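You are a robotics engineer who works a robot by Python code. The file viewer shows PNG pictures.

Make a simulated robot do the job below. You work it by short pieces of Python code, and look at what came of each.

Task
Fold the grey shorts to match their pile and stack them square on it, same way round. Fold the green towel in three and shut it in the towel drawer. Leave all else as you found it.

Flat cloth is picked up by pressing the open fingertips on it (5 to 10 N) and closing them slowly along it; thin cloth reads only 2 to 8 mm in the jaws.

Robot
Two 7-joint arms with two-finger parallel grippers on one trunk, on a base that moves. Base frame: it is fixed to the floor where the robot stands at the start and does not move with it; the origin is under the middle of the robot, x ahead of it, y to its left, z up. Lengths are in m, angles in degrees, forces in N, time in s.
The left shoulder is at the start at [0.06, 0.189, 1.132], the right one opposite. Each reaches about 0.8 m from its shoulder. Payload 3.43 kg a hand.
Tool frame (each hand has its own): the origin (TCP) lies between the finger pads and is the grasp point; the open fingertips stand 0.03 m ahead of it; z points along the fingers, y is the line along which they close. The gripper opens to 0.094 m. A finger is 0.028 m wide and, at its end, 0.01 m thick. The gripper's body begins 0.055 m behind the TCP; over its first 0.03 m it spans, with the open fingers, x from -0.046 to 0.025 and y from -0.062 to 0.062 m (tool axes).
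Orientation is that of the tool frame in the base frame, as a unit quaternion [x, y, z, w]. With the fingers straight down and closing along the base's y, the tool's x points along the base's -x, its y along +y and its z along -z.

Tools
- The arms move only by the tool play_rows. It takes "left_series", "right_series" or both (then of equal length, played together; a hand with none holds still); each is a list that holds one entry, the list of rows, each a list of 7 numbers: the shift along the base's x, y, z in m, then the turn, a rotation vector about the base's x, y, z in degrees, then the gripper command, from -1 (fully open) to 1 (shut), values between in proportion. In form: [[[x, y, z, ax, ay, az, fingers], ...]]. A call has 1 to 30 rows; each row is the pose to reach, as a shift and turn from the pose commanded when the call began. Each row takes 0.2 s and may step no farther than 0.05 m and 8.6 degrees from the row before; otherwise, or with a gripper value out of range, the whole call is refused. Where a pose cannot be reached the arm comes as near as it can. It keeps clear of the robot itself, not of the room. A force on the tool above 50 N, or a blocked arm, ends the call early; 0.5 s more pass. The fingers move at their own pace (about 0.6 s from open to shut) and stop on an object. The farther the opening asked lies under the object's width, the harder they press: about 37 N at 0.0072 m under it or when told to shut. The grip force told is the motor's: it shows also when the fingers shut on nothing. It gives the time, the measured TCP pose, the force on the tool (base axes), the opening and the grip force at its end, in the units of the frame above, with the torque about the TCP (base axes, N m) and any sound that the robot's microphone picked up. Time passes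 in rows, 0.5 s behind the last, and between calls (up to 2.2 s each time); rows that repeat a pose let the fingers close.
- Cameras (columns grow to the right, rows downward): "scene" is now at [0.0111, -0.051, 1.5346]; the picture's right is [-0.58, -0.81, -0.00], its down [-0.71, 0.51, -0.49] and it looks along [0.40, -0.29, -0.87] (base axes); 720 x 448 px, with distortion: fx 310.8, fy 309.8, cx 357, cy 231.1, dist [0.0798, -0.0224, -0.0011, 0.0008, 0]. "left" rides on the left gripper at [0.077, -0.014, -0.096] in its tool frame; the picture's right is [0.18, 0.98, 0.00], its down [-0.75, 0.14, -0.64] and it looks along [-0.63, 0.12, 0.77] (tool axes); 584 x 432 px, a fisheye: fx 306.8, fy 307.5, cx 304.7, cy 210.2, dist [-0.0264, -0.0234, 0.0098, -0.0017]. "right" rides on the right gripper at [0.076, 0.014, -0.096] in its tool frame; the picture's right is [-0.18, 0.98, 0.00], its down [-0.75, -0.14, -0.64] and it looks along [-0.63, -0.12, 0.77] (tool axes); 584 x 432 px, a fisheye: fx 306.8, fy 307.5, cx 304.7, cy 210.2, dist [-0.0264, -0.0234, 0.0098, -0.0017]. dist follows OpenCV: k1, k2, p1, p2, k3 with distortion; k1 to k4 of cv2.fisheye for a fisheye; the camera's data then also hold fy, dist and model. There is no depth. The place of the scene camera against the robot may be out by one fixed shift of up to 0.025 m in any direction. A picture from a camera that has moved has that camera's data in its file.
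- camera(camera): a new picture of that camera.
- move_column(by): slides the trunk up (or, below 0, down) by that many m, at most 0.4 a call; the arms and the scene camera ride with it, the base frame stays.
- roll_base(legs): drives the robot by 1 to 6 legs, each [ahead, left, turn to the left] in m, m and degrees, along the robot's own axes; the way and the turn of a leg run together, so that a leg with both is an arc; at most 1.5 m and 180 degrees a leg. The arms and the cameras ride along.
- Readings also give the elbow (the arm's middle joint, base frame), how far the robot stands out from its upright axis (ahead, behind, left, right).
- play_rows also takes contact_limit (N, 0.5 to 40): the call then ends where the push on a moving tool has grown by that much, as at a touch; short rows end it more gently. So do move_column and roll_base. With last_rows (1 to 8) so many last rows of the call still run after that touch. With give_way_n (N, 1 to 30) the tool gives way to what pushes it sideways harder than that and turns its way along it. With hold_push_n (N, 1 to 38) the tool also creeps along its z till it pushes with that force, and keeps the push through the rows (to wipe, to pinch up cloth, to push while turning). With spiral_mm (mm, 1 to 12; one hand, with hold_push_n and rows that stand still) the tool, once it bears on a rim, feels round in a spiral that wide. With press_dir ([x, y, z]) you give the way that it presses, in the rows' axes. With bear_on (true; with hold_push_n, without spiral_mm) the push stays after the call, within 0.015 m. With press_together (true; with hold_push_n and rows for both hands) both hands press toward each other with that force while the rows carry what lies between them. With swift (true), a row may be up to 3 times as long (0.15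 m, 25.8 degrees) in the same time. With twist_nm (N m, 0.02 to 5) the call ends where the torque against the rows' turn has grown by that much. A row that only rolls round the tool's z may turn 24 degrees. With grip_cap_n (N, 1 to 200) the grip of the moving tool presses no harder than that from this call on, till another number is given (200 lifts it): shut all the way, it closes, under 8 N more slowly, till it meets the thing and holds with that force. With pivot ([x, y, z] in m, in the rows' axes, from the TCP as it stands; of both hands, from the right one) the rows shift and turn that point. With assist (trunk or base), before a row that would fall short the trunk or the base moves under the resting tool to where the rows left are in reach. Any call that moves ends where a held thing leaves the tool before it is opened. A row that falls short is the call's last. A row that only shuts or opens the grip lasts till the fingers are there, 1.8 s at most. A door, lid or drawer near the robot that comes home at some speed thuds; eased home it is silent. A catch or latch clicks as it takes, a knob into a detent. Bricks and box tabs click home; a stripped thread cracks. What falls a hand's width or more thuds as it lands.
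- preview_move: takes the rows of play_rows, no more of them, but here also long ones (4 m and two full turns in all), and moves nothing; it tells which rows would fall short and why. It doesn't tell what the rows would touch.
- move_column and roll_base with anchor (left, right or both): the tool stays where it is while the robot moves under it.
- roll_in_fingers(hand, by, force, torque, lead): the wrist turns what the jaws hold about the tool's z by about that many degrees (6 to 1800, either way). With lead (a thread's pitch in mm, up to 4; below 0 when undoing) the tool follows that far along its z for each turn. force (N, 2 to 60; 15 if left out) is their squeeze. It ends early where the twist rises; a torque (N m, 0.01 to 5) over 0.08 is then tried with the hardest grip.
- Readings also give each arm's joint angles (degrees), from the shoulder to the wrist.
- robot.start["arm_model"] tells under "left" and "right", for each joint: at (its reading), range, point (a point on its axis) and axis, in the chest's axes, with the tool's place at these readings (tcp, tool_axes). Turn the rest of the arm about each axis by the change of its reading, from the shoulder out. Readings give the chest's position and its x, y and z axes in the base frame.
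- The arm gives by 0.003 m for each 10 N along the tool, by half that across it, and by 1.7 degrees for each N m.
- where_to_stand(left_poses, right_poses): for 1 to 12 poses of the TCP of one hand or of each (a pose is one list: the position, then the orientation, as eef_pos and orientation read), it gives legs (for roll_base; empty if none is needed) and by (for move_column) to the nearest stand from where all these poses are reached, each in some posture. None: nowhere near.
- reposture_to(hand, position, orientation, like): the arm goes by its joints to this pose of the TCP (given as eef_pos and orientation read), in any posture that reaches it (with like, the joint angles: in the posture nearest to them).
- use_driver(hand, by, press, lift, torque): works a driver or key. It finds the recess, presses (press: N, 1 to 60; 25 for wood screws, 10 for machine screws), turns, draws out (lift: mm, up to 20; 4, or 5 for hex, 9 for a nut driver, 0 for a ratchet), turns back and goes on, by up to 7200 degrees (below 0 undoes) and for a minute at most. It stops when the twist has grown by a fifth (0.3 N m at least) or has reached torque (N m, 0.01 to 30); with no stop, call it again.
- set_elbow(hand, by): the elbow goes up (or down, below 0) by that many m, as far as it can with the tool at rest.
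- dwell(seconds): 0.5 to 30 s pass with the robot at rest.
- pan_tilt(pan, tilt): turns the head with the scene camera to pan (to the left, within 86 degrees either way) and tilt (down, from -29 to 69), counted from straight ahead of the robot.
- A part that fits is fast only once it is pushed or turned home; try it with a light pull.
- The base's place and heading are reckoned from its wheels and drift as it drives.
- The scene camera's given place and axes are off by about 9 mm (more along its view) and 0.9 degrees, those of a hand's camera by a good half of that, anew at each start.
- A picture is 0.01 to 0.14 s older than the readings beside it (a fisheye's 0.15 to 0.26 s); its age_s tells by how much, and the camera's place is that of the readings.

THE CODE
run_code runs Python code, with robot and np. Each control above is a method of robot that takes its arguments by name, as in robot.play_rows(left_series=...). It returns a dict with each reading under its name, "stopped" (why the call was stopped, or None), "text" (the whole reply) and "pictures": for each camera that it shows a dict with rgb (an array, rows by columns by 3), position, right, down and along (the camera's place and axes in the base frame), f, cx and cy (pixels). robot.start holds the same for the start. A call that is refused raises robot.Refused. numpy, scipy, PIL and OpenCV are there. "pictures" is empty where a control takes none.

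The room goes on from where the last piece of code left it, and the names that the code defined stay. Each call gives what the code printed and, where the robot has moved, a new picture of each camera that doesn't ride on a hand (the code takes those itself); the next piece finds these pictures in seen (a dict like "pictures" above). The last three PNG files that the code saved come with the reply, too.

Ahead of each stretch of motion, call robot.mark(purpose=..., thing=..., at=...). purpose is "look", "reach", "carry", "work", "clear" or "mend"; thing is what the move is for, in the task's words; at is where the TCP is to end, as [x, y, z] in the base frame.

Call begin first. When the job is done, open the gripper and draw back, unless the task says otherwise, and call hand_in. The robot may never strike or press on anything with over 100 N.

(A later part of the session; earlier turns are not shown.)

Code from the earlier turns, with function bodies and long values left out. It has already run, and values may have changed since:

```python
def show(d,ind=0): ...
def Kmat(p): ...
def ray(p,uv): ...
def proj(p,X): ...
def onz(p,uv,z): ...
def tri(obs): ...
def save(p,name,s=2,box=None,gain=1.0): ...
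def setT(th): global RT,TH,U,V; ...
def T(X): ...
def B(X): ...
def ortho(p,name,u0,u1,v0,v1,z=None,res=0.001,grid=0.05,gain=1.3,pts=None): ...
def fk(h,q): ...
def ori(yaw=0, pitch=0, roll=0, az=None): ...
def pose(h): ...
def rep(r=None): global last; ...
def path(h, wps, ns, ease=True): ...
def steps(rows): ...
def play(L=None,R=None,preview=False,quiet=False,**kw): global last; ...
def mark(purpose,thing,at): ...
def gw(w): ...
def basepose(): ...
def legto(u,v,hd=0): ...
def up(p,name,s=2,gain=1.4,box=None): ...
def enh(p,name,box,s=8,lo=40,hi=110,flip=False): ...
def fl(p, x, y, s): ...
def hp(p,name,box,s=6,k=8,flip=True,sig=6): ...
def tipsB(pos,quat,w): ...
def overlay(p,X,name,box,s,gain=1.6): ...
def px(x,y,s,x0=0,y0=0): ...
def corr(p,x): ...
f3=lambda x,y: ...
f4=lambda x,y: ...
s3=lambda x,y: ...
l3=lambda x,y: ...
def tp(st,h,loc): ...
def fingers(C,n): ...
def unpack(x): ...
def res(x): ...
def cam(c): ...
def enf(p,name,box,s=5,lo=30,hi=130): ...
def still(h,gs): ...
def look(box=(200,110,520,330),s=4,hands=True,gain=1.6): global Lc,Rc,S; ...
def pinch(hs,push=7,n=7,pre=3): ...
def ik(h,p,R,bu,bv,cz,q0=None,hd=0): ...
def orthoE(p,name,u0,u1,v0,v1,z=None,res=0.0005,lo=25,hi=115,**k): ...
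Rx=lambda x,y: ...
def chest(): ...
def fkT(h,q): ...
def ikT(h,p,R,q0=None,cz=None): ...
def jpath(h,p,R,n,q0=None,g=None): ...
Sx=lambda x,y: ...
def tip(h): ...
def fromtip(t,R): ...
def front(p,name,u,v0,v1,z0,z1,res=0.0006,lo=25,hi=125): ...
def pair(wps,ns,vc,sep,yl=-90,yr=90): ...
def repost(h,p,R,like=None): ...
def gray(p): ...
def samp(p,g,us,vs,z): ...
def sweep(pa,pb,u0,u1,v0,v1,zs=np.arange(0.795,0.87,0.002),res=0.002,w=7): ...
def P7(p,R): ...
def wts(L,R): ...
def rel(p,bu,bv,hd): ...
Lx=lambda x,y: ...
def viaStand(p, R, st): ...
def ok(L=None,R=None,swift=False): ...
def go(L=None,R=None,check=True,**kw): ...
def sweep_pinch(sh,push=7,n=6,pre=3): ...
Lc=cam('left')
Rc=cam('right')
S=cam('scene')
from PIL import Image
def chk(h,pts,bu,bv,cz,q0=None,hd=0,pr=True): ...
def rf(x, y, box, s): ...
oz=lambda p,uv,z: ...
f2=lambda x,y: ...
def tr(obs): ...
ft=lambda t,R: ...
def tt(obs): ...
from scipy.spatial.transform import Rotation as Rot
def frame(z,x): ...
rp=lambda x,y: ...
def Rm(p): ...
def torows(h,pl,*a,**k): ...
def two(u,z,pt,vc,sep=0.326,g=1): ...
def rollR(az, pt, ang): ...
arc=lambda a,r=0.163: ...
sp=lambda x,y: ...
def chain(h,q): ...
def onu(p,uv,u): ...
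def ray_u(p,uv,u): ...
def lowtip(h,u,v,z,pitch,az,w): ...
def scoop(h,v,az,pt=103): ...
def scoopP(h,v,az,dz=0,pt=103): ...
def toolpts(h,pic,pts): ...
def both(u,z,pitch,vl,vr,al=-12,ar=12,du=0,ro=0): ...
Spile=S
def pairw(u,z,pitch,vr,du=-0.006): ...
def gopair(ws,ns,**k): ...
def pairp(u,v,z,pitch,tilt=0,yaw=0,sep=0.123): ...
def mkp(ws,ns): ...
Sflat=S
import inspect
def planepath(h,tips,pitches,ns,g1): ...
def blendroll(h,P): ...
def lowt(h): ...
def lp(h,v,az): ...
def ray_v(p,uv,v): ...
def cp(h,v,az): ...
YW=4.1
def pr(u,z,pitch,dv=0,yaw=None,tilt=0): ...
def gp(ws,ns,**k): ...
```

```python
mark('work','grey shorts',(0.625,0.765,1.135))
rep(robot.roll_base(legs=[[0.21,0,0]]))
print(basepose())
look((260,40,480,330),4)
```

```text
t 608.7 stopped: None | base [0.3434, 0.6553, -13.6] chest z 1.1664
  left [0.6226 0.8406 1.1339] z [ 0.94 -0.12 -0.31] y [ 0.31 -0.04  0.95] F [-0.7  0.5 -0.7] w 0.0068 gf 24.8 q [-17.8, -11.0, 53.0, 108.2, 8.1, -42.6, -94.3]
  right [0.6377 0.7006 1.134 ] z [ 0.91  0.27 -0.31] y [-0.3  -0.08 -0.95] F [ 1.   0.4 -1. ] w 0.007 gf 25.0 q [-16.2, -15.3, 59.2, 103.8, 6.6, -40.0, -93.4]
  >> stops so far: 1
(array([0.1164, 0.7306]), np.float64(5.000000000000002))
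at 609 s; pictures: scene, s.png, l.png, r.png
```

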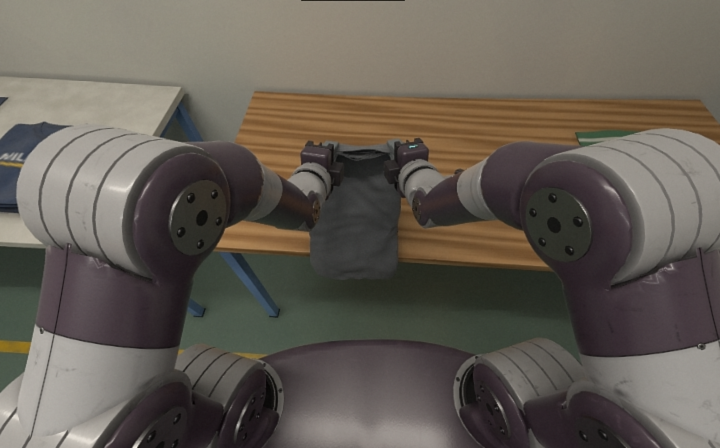

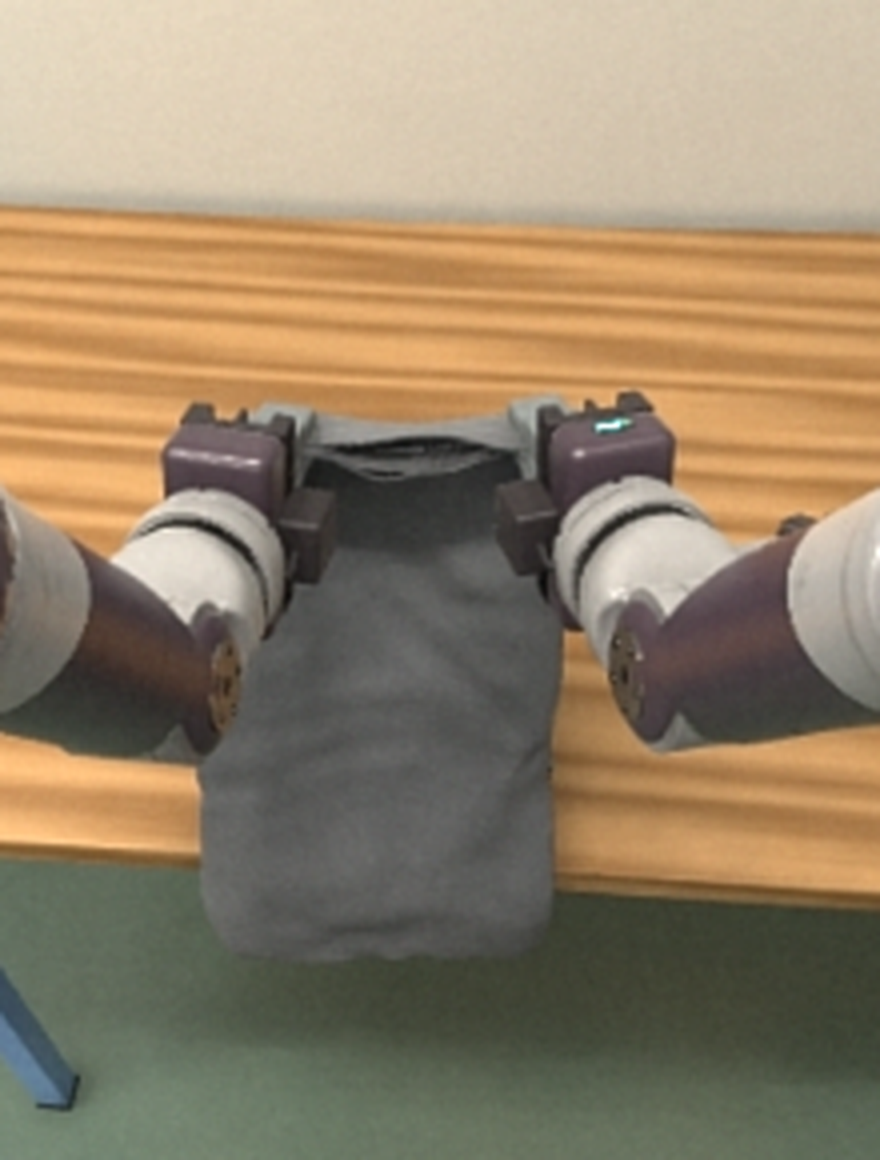

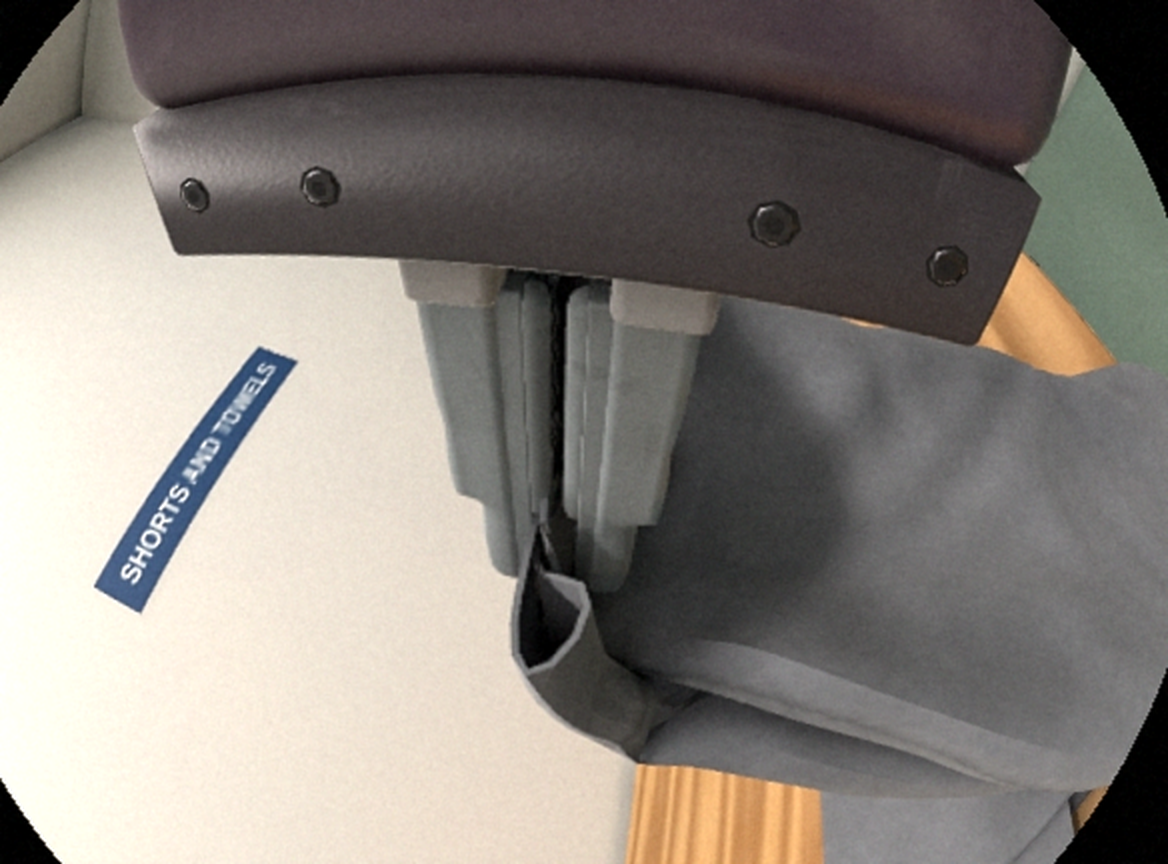

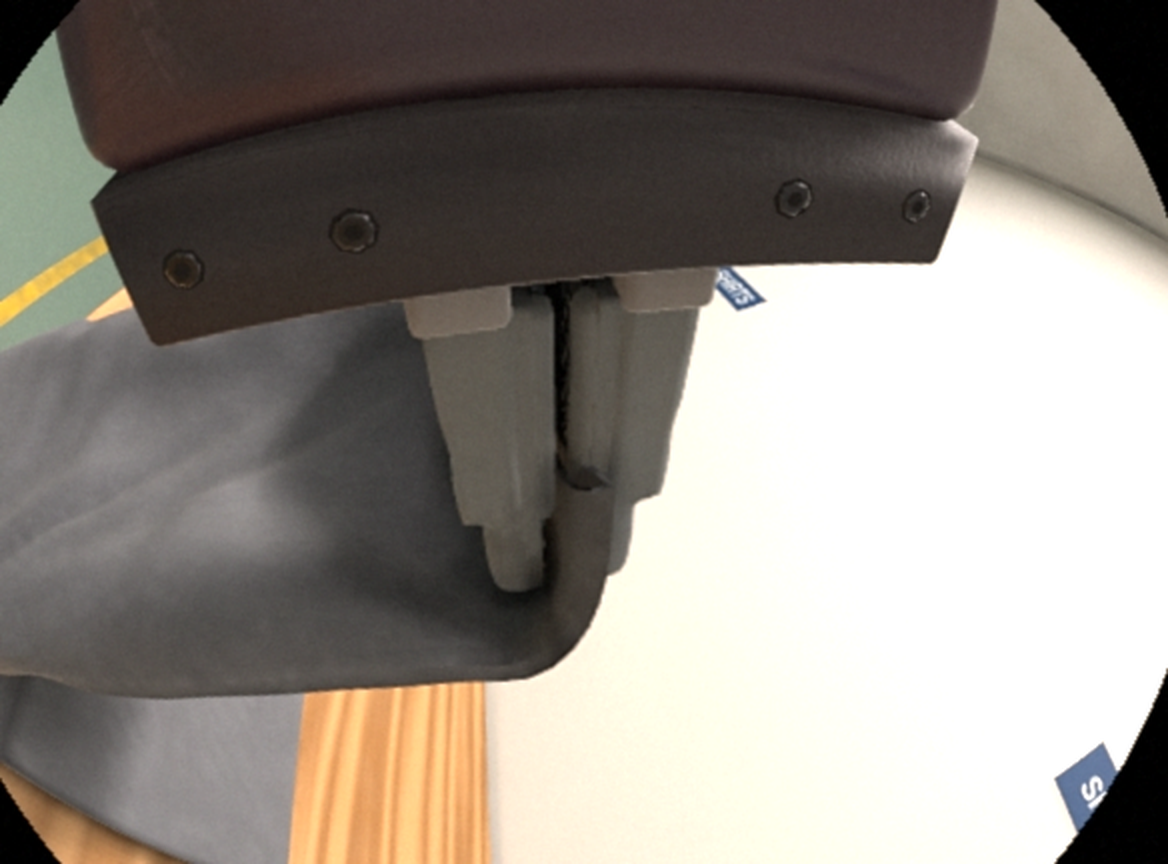

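```python
print([ray_u(S,(260+x/4,40+y/4),u) for x,y,u in [(200,860,0.55),(553,880,0.55),(230,950,0.52),(380,958,0.50),(530,950,0.52),(200,780,0.57),(552,770,0.57),(562,650,0.61)]])
a=np.mean([cam('scene')['rgb'].astype(float) for _ in range(5)],0)[180:290,290:420]
Image.fromarray(np.clip((a-15)/100*255,0,255).astype(np.uint8)).resize((130*8,110*8),Image.BICUBIC).save('a.png')
print([oz(Rc,f2(*q),z) for q,z in [((289,860),0.828),((304,695),0.828),((0,765),0.828),((100,822),0.828),((185,860),0.828)]])
print([oz(Lc,f2(*q),z) for q,z in [((823,860),0.828),((822,795),0.828),((1072,800),0.828),((1075,830),0.828)]])
```

```text
[array([0.55 , 0.913, 0.812]), array([0.55 , 0.663, 0.811]), array([0.52 , 0.897, 0.726]), array([0.5  , 0.782, 0.774]), array([0.52 , 0.675, 0.757]), array([0.57 , 0.905, 0.889]), array([0.57 , 0.675, 0.924]), array([0.61 , 0.677, 0.996])]
[[0.911, 0.722, 0.828], [0.901, 0.873, 0.828], [0.676, 0.668, 0.828], [0.746, 0.676, 0.828], [0.813, 0.683, 0.828]]
[[0.898, 0.863, 0.828], [0.899, 0.807, 0.828], [0.687, 0.884, 0.828], [0.687, 0.903, 0.828]]
at 610 s; pictures: a.png
```

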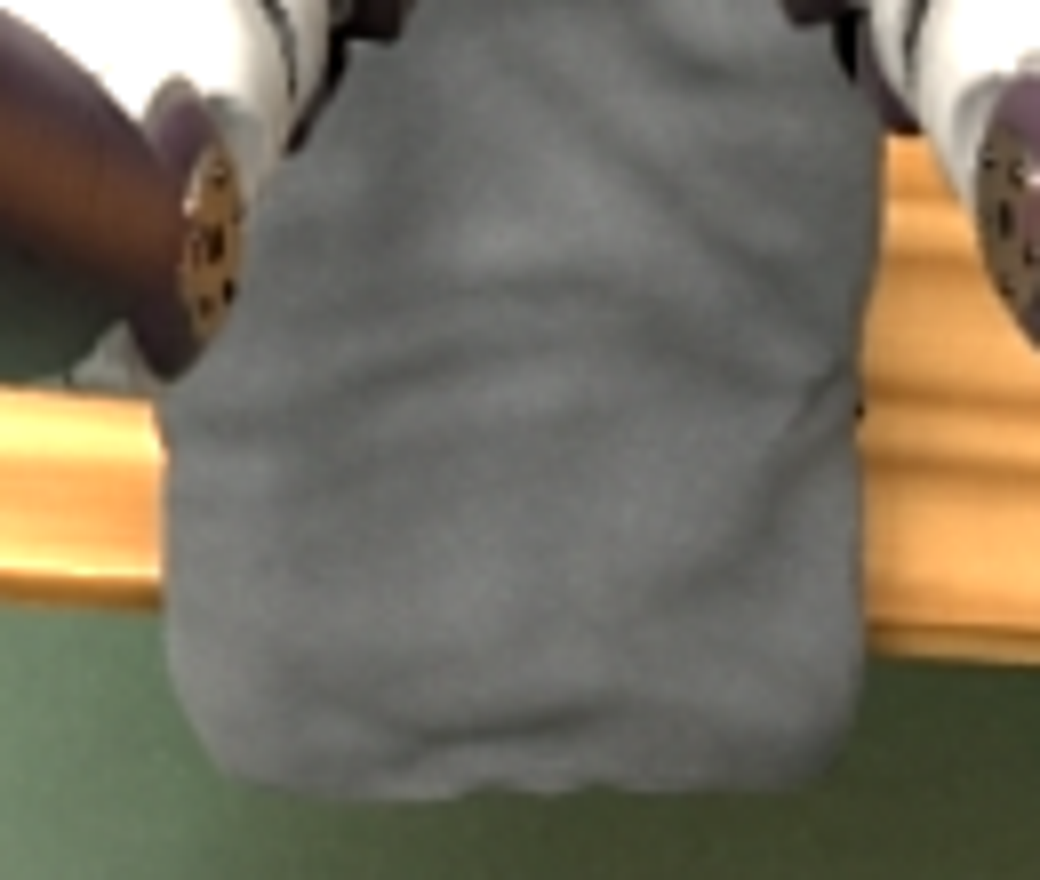

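```python
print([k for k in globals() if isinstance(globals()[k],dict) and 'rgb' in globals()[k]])
p0=robot.start['pictures']['scene']
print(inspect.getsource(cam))
orthoE(p0,'a.png',0.5,1.25,-0.05,1.05,z=0.808,res=0.001,lo=20,hi=160)
```

```text
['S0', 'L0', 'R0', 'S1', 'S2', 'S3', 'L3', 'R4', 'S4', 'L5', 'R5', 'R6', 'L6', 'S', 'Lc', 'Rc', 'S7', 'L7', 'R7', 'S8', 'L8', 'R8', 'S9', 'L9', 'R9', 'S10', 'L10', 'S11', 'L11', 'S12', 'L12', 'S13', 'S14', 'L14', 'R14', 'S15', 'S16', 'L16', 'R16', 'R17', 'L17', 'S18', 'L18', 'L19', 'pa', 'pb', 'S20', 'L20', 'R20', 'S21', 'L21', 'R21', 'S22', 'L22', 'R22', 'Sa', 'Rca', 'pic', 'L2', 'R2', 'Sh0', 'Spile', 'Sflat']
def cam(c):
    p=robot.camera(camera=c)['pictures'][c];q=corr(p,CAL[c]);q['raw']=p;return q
at 610 s; pictures: a.png
```

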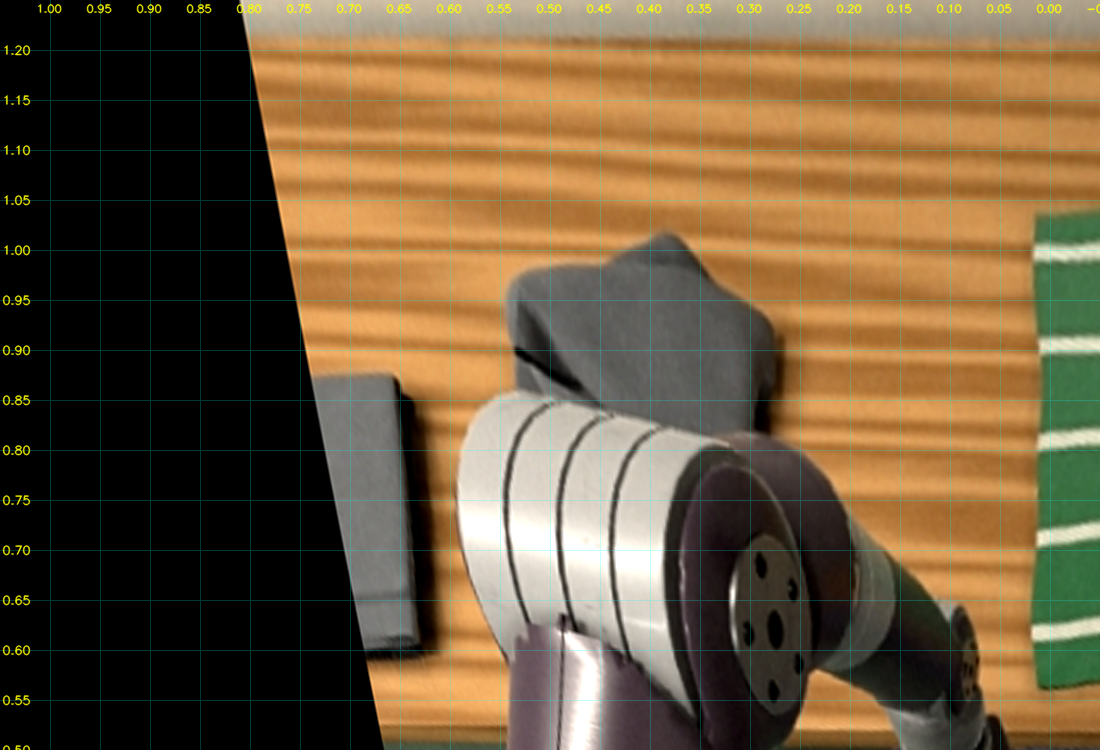

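```python
orthoE(Spile,'a.png',0.55,1.0,0.6,1.05,z=0.825,res=0.0005,lo=20,hi=140)
orthoE(Sflat,'b.png',0.45,1.1,-0.05,0.75,z=0.808,res=0.0008,lo=20,hi=140)
```

```text
at 610 s; pictures: a.png, b.png
```

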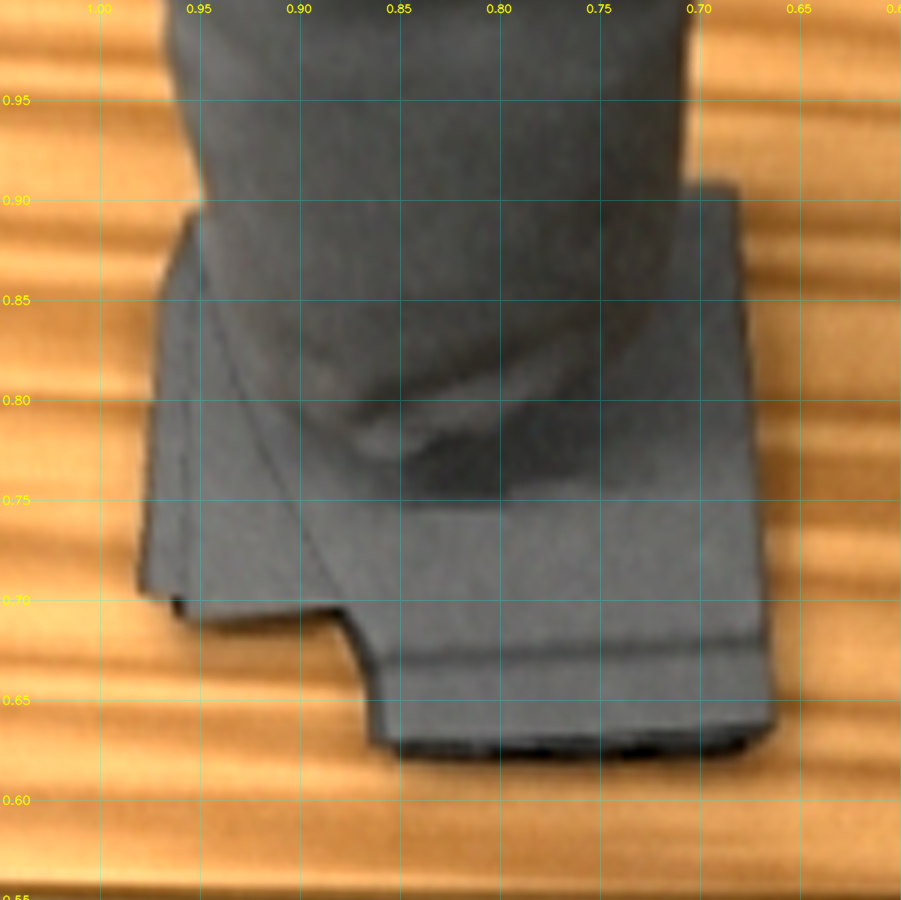

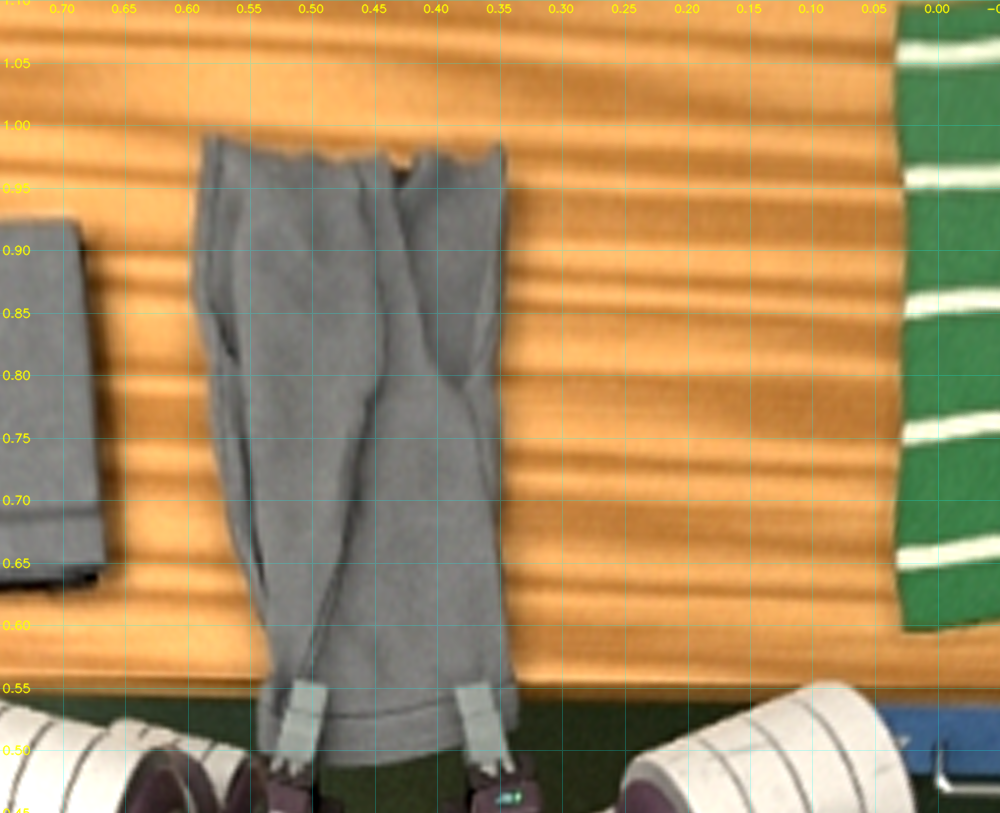

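```python
mark('work','grey shorts',(0.80,0.81,1.16))
gp([(0.765,1.135,71,0.025),(0.84,1.145,70,0.036)],[5,4])
look((260,40,480,330),4)
orthoE(S,'s.png',0.50,1.02,0.58,1.06,z=0.83,res=0.0006,lo=20,hi=140)
```

```text
t 613.0 stopped: None | base [0.3434, 0.6553, -13.6] chest z 1.1681
  left [0.8037 0.8811 1.1555] z [ 0.93 -0.13 -0.34] y [ 0.33 -0.05  0.94] F [-0.9  0.1 -0.5] w 0.0068 gf 24.3 q [-7.0, 24.0, 32.8, 72.7, -15.7, -20.7, -77.2]
  right [0.8166 0.7413 1.1557] z [ 0.9   0.26 -0.34] y [-0.33 -0.09 -0.94] F [ 0.8  0.6 -0.8] w 0.007 gf 24.1 q [-12.9, 21.1, 42.8, 61.5, 5.2, -15.6, -94.3]
  >> left joints allow a turn about the tool's z of: [220.0, -250.0]
  >> right joints allow a turn about the tool's z of: [360.0, -70.0]
  >> stops so far: 1
at 613 s; pictures: scene, l.png, r.png, s.png
```

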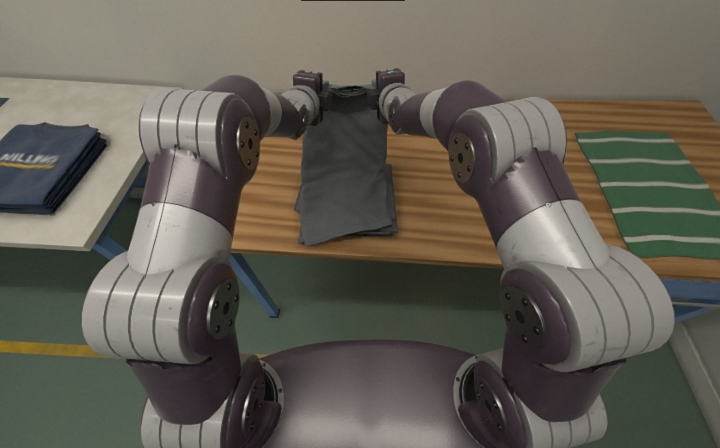

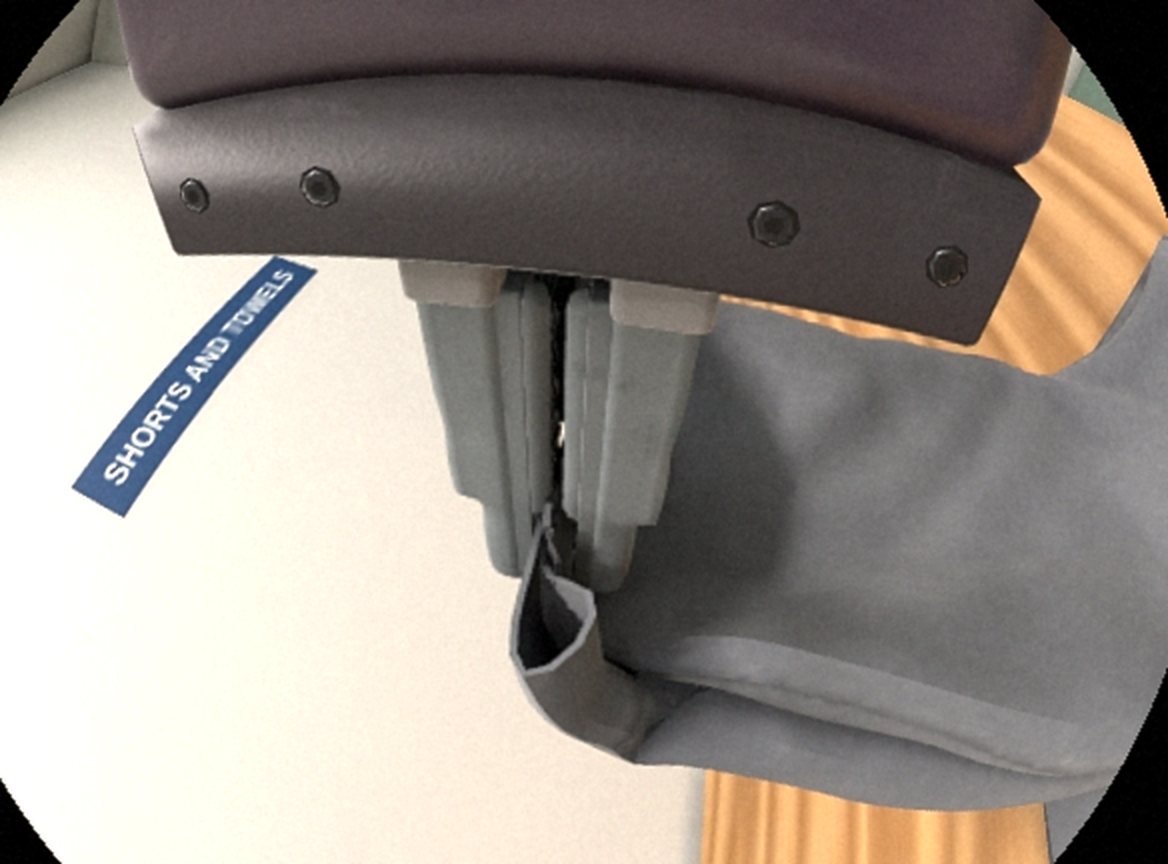

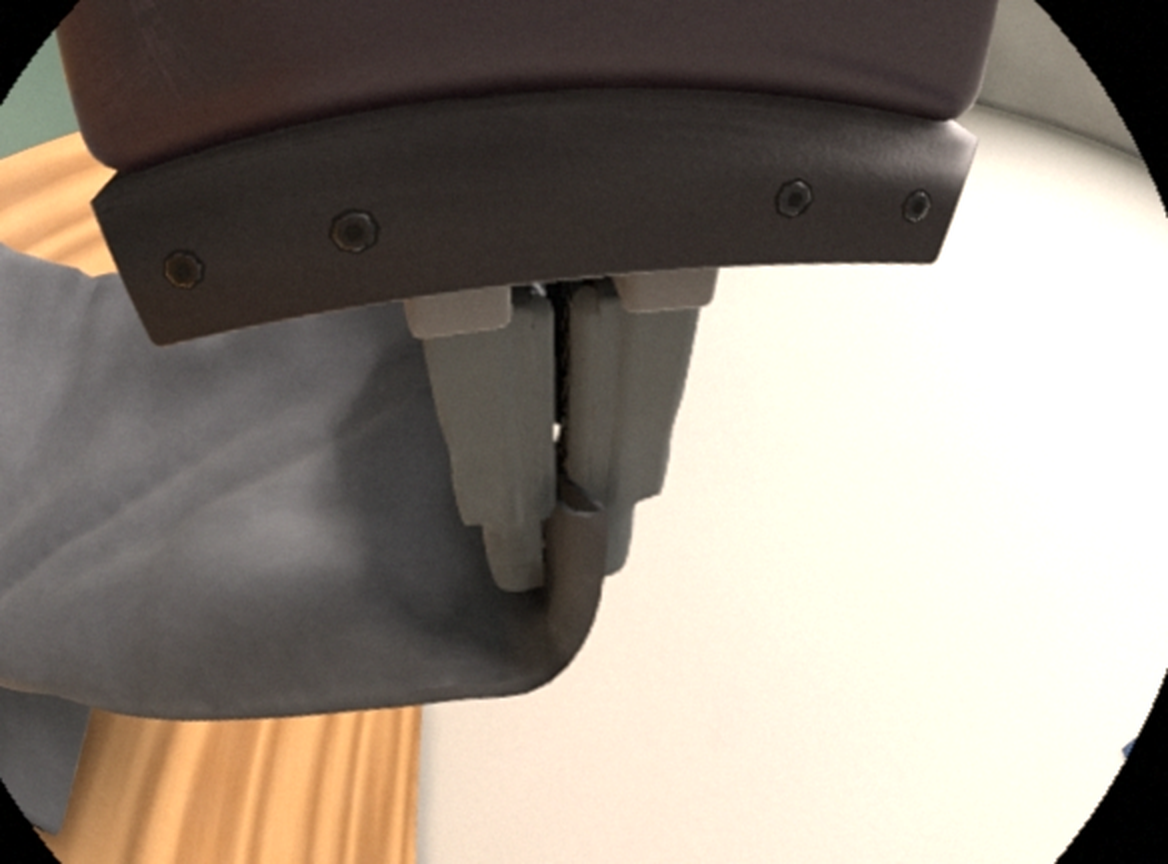

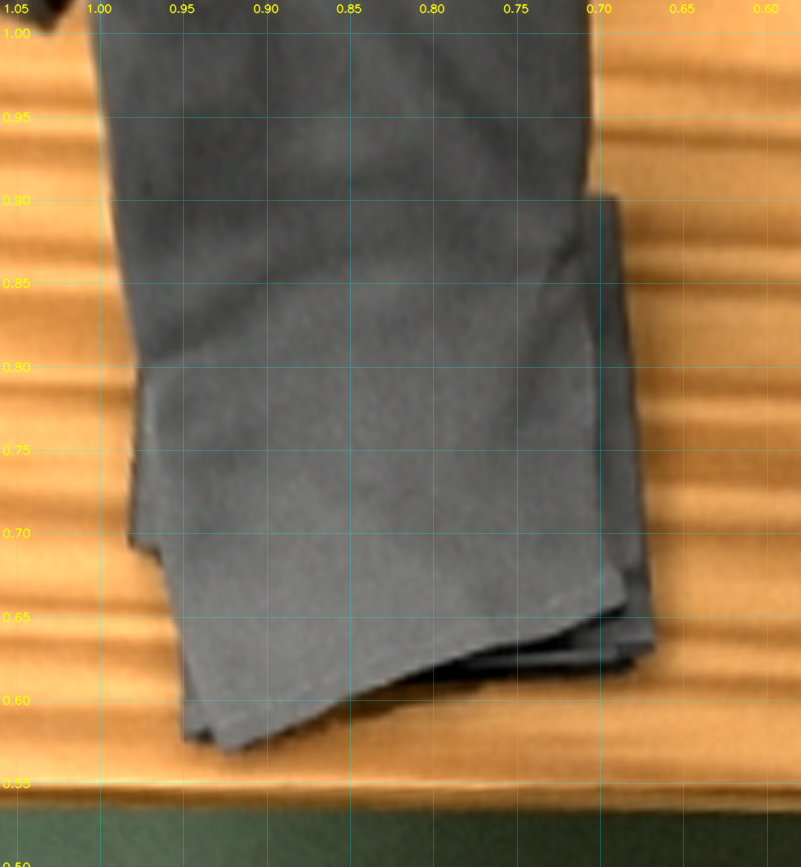

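```python
mark('work','grey shorts',(0.85,0.775,1.165))
gp([(0.882,1.152,70,-0.008,None,-9)],[6])
look((260,40,480,330),4)
orthoE(S,'s.png',0.50,1.02,0.58,1.06,z=0.835,res=0.0006,lo=20,hi=140)
```

```text
t 615.7 stopped: None | base [0.3434, 0.6553, -13.6] chest z 1.1681
  left [0.8455 0.8398 1.1735] z [ 0.93 -0.07 -0.37] y [ 0.35 -0.19  0.92] F [-0.5  0.  -0.7] w 0.0068 gf 24.4 q [-13.0, 34.9, 22.1, 63.0, 21.6, -9.1, -119.6]
  right [0.8585 0.7009 1.1515] z [ 0.9   0.31 -0.31] y [-0.34  0.05 -0.94] F [ 0.6  0.6 -0.4] w 0.007 gf 24.9 q [-5.8, 31.2, 34.1, 58.9, -26.8, -18.0, -57.8]
  >> left joints allow a turn about the tool's z of: [50.0, -360.0]
  >> right joints allow a turn about the tool's z of: [230.0, -210.0]
  >> stops so far: 1
at 616 s; pictures: scene, l.png, r.png, s.png
```

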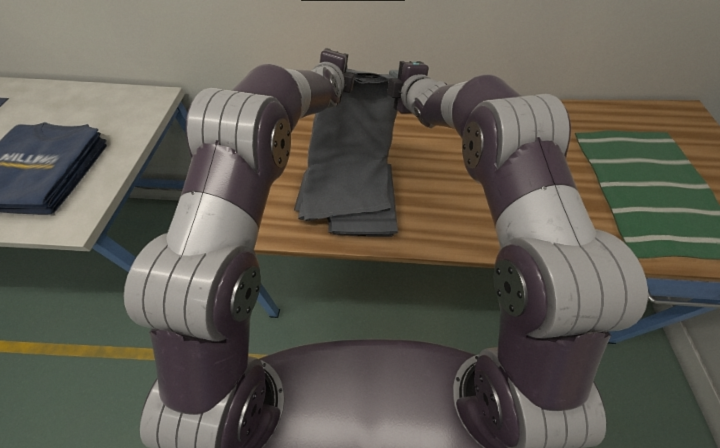

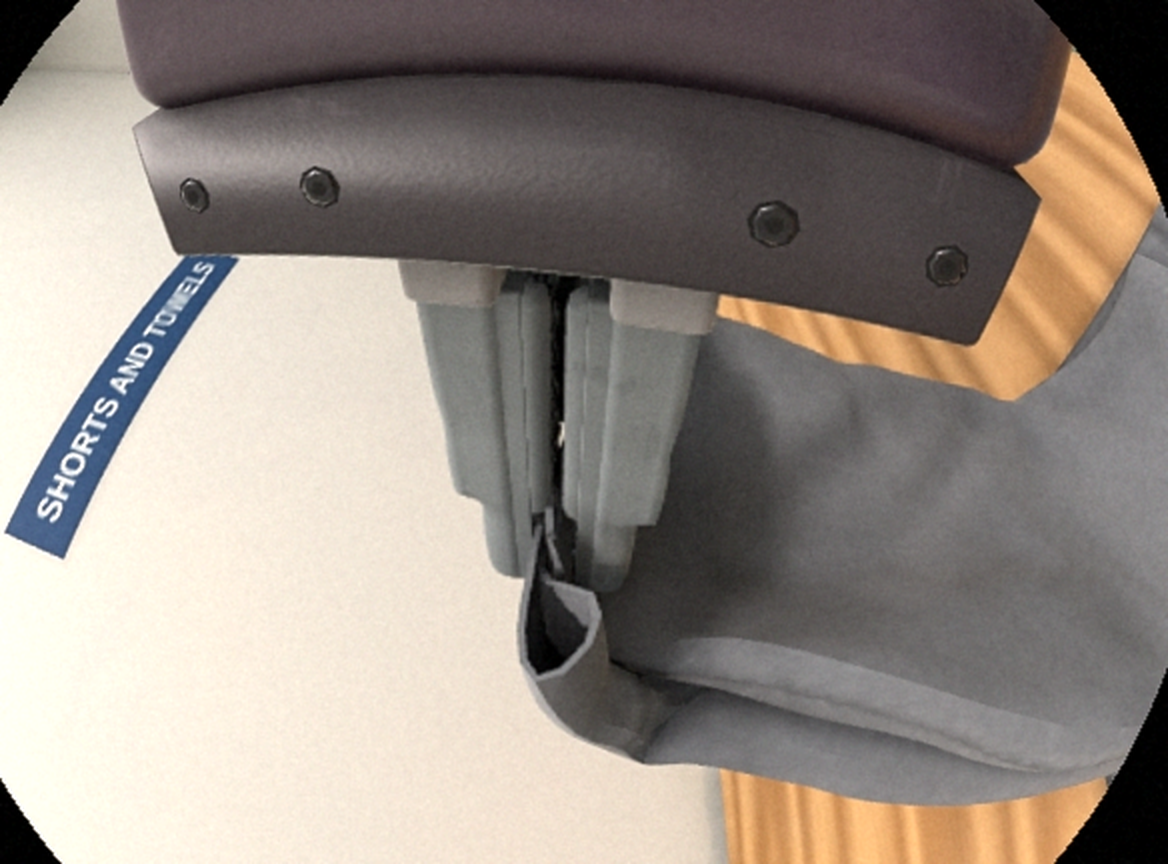

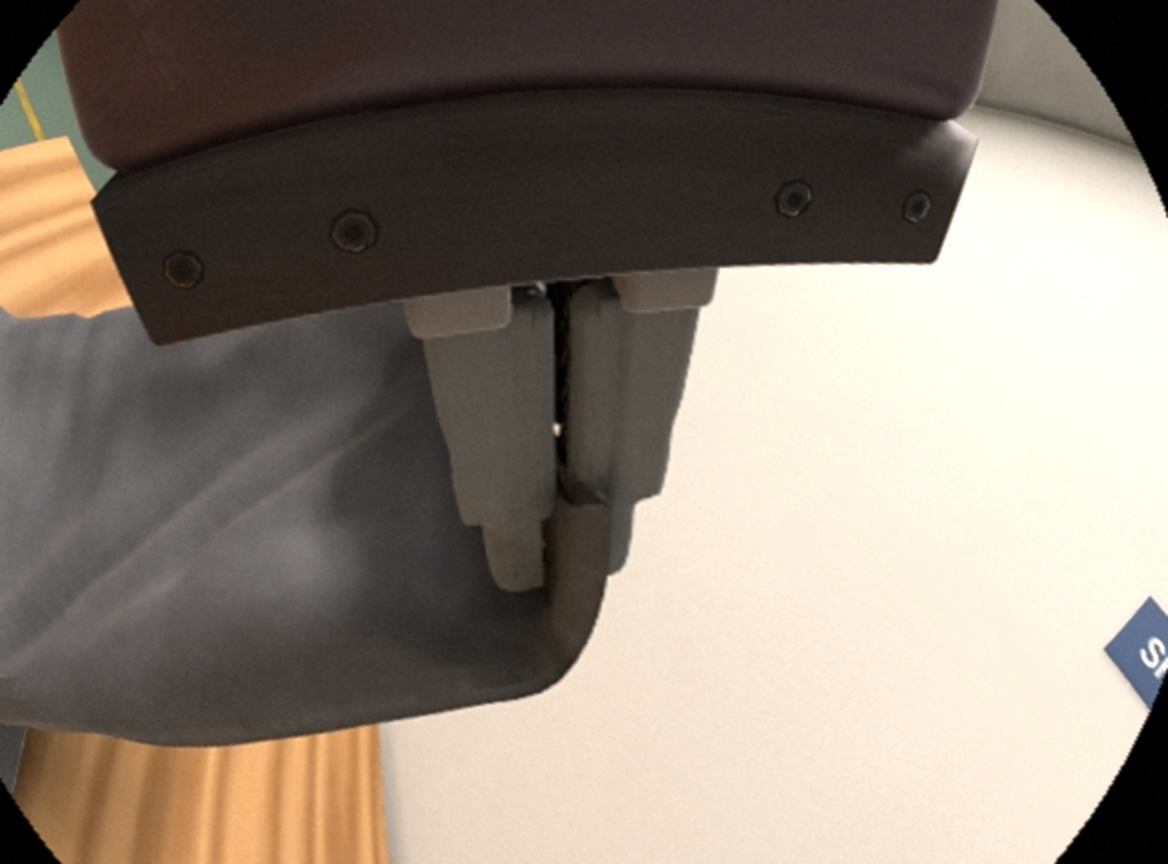

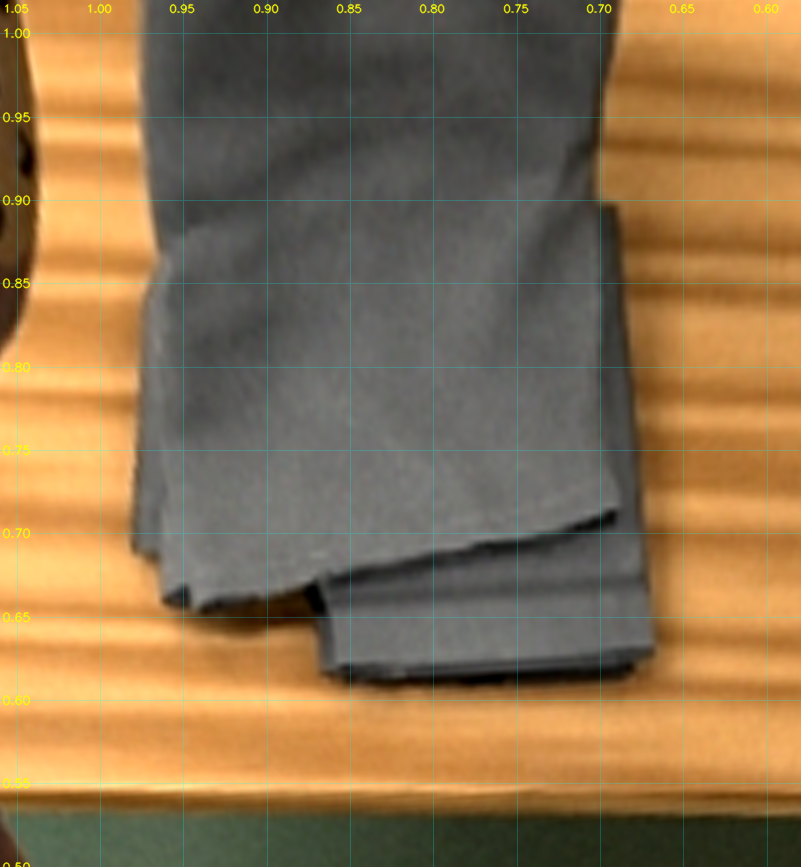

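```python
mark('work','grey shorts',(0.75,0.77,1.035))
gp([(0.905,1.115,69,-0.014,None,-10),(0.895,1.07,68,-0.010,None,-6),(0.845,1.05,68,-0.005,None,-2),(0.78,1.025,68,-0.004,None,0)],[3,3,3,3])
look((260,60,480,300),4)
```

```text
t 618.9 stopped: None | base [0.3434, 0.6553, -13.6] chest z 1.1662
  left [0.7446 0.8376 1.0361] z [ 0.92 -0.13 -0.37] y [ 0.37 -0.05  0.93] F [-0.4  0.5  0.5] w 0.0066 gf 24.5 q [-13.7, 22.8, 50.3, 75.1, 1.5, -36.4, -90.8]
  right [0.7578 0.6983 1.0362] z [ 0.89  0.26 -0.37] y [-0.36 -0.1  -0.93] F [ 1.2  0.4 -0.9] w 0.007 gf 24.7 q [-9.7, 21.3, 52.1, 75.4, -2.1, -37.1, -88.8]
  >> left joints allow a turn about the tool's z of: [80.0, -260.0]
  >> right joints allow a turn about the tool's z of: [260.0, -80.0]
  >> stops so far: 1
at 619 s; pictures: scene, s.png, l.png, r.png
```

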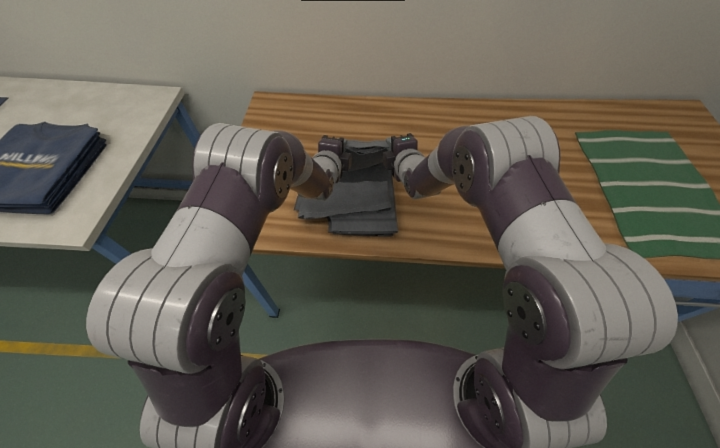

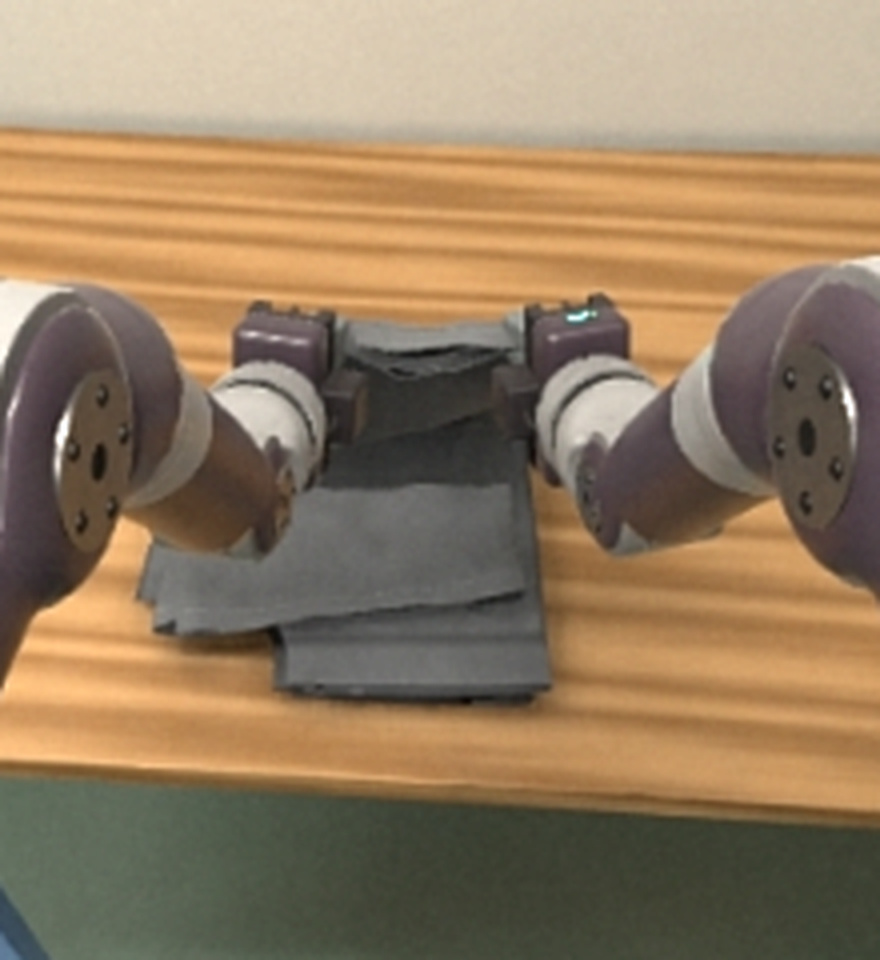

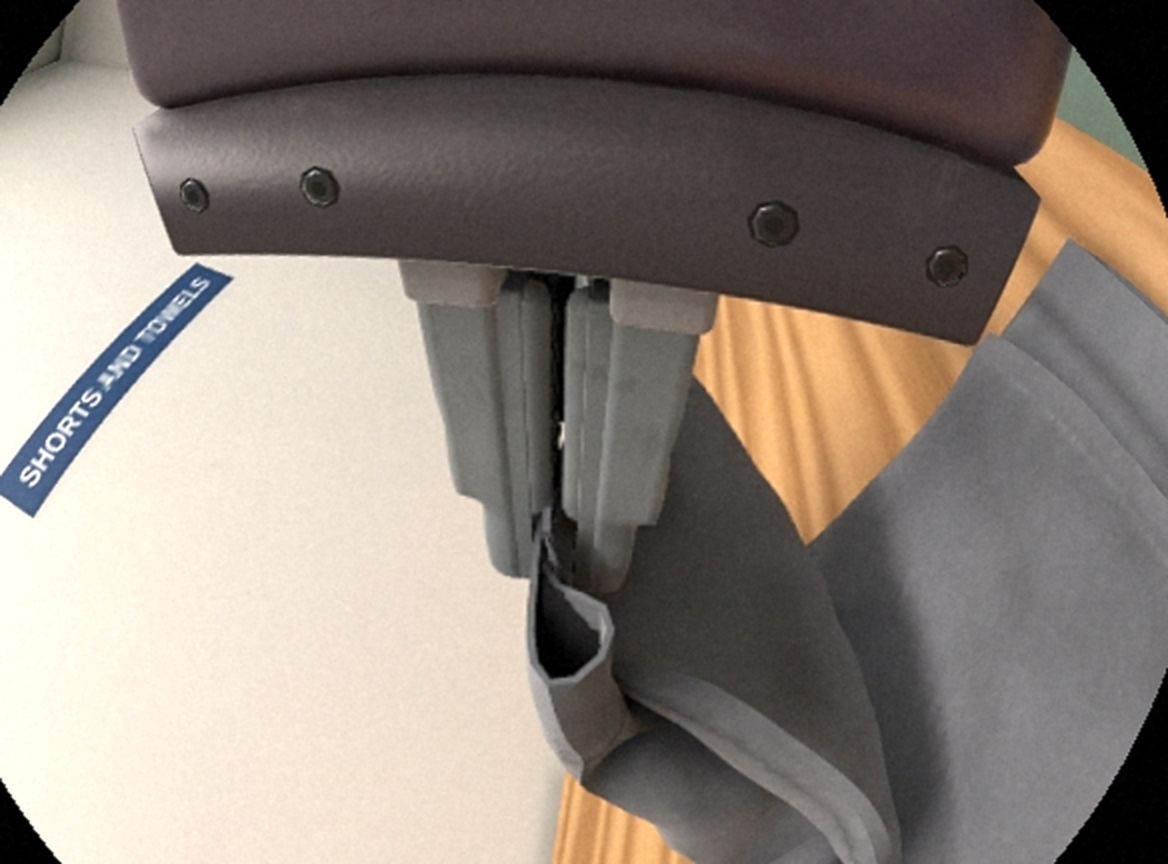

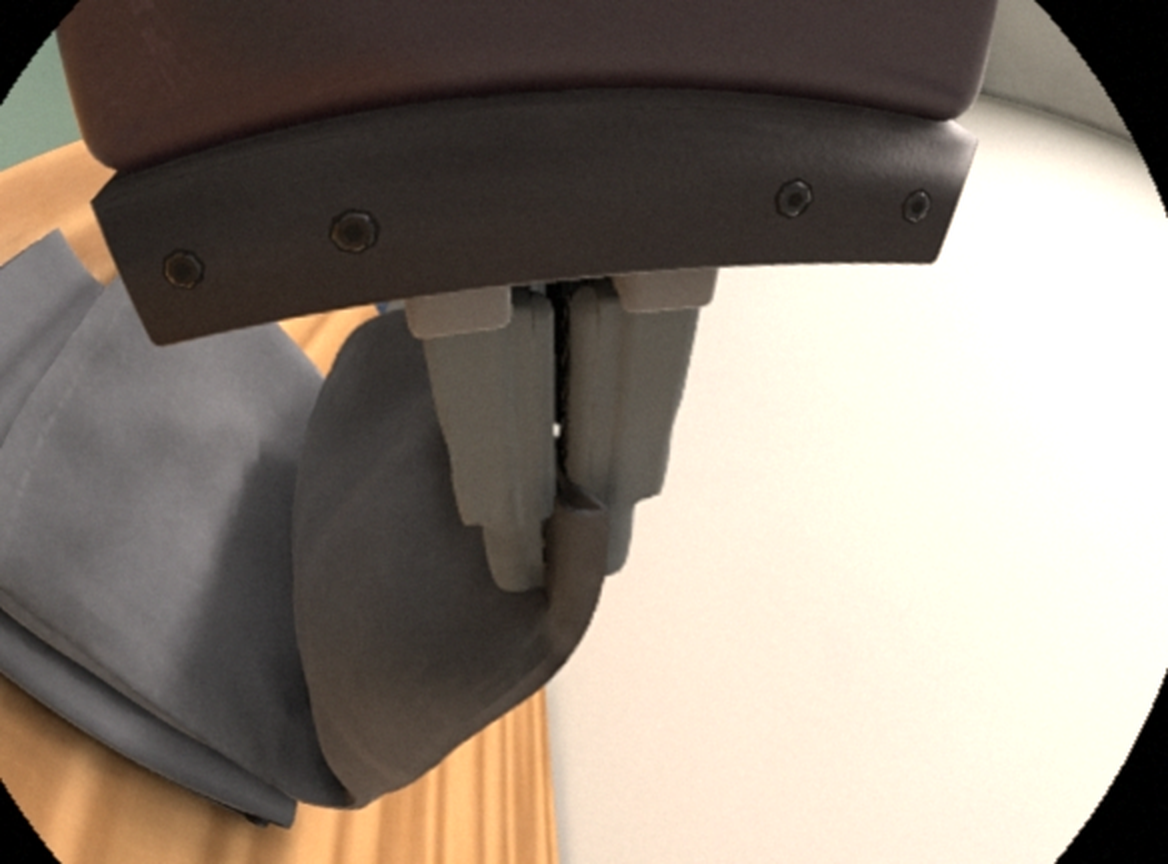

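```python
mark('work','grey shorts',(0.67,0.76,0.93))
gp([(0.735,0.975,68,-0.005),(0.70,0.915,68,-0.005)],[3,3])
look((260,60,480,300),4)
orthoE(S,'s.png',0.50,1.02,0.58,1.06,z=0.84,res=0.0006,lo=20,hi=140)
```

```text
t 621.0 stopped: None | base [0.3434, 0.6553, -13.6] chest z 1.1664
  left [0.6644 0.8314 0.9265] z [ 0.92 -0.13 -0.37] y [ 0.37 -0.05  0.93] F [-0.4  0.1  0.4] w 0.0066 gf 23.7 q [-16.9, 29.6, 62.6, 77.4, 4.7, -57.9, -90.9]
  right [0.6773 0.6909 0.926 ] z [ 0.89  0.26 -0.37] y [-0.35 -0.1  -0.93] F [ 0.7  0.8 -0.1] w 0.007 gf 24.3 q [-12.1, 28.2, 64.7, 77.5, 1.1, -58.8, -90.2]
  >> left joints allow a turn about the tool's z of: [80.0, -260.0]
  >> right joints allow a turn about the tool's z of: [260.0, -80.0]
  >> stops so far: 1
at 621 s; pictures: scene, l.png, r.png, s.png
```

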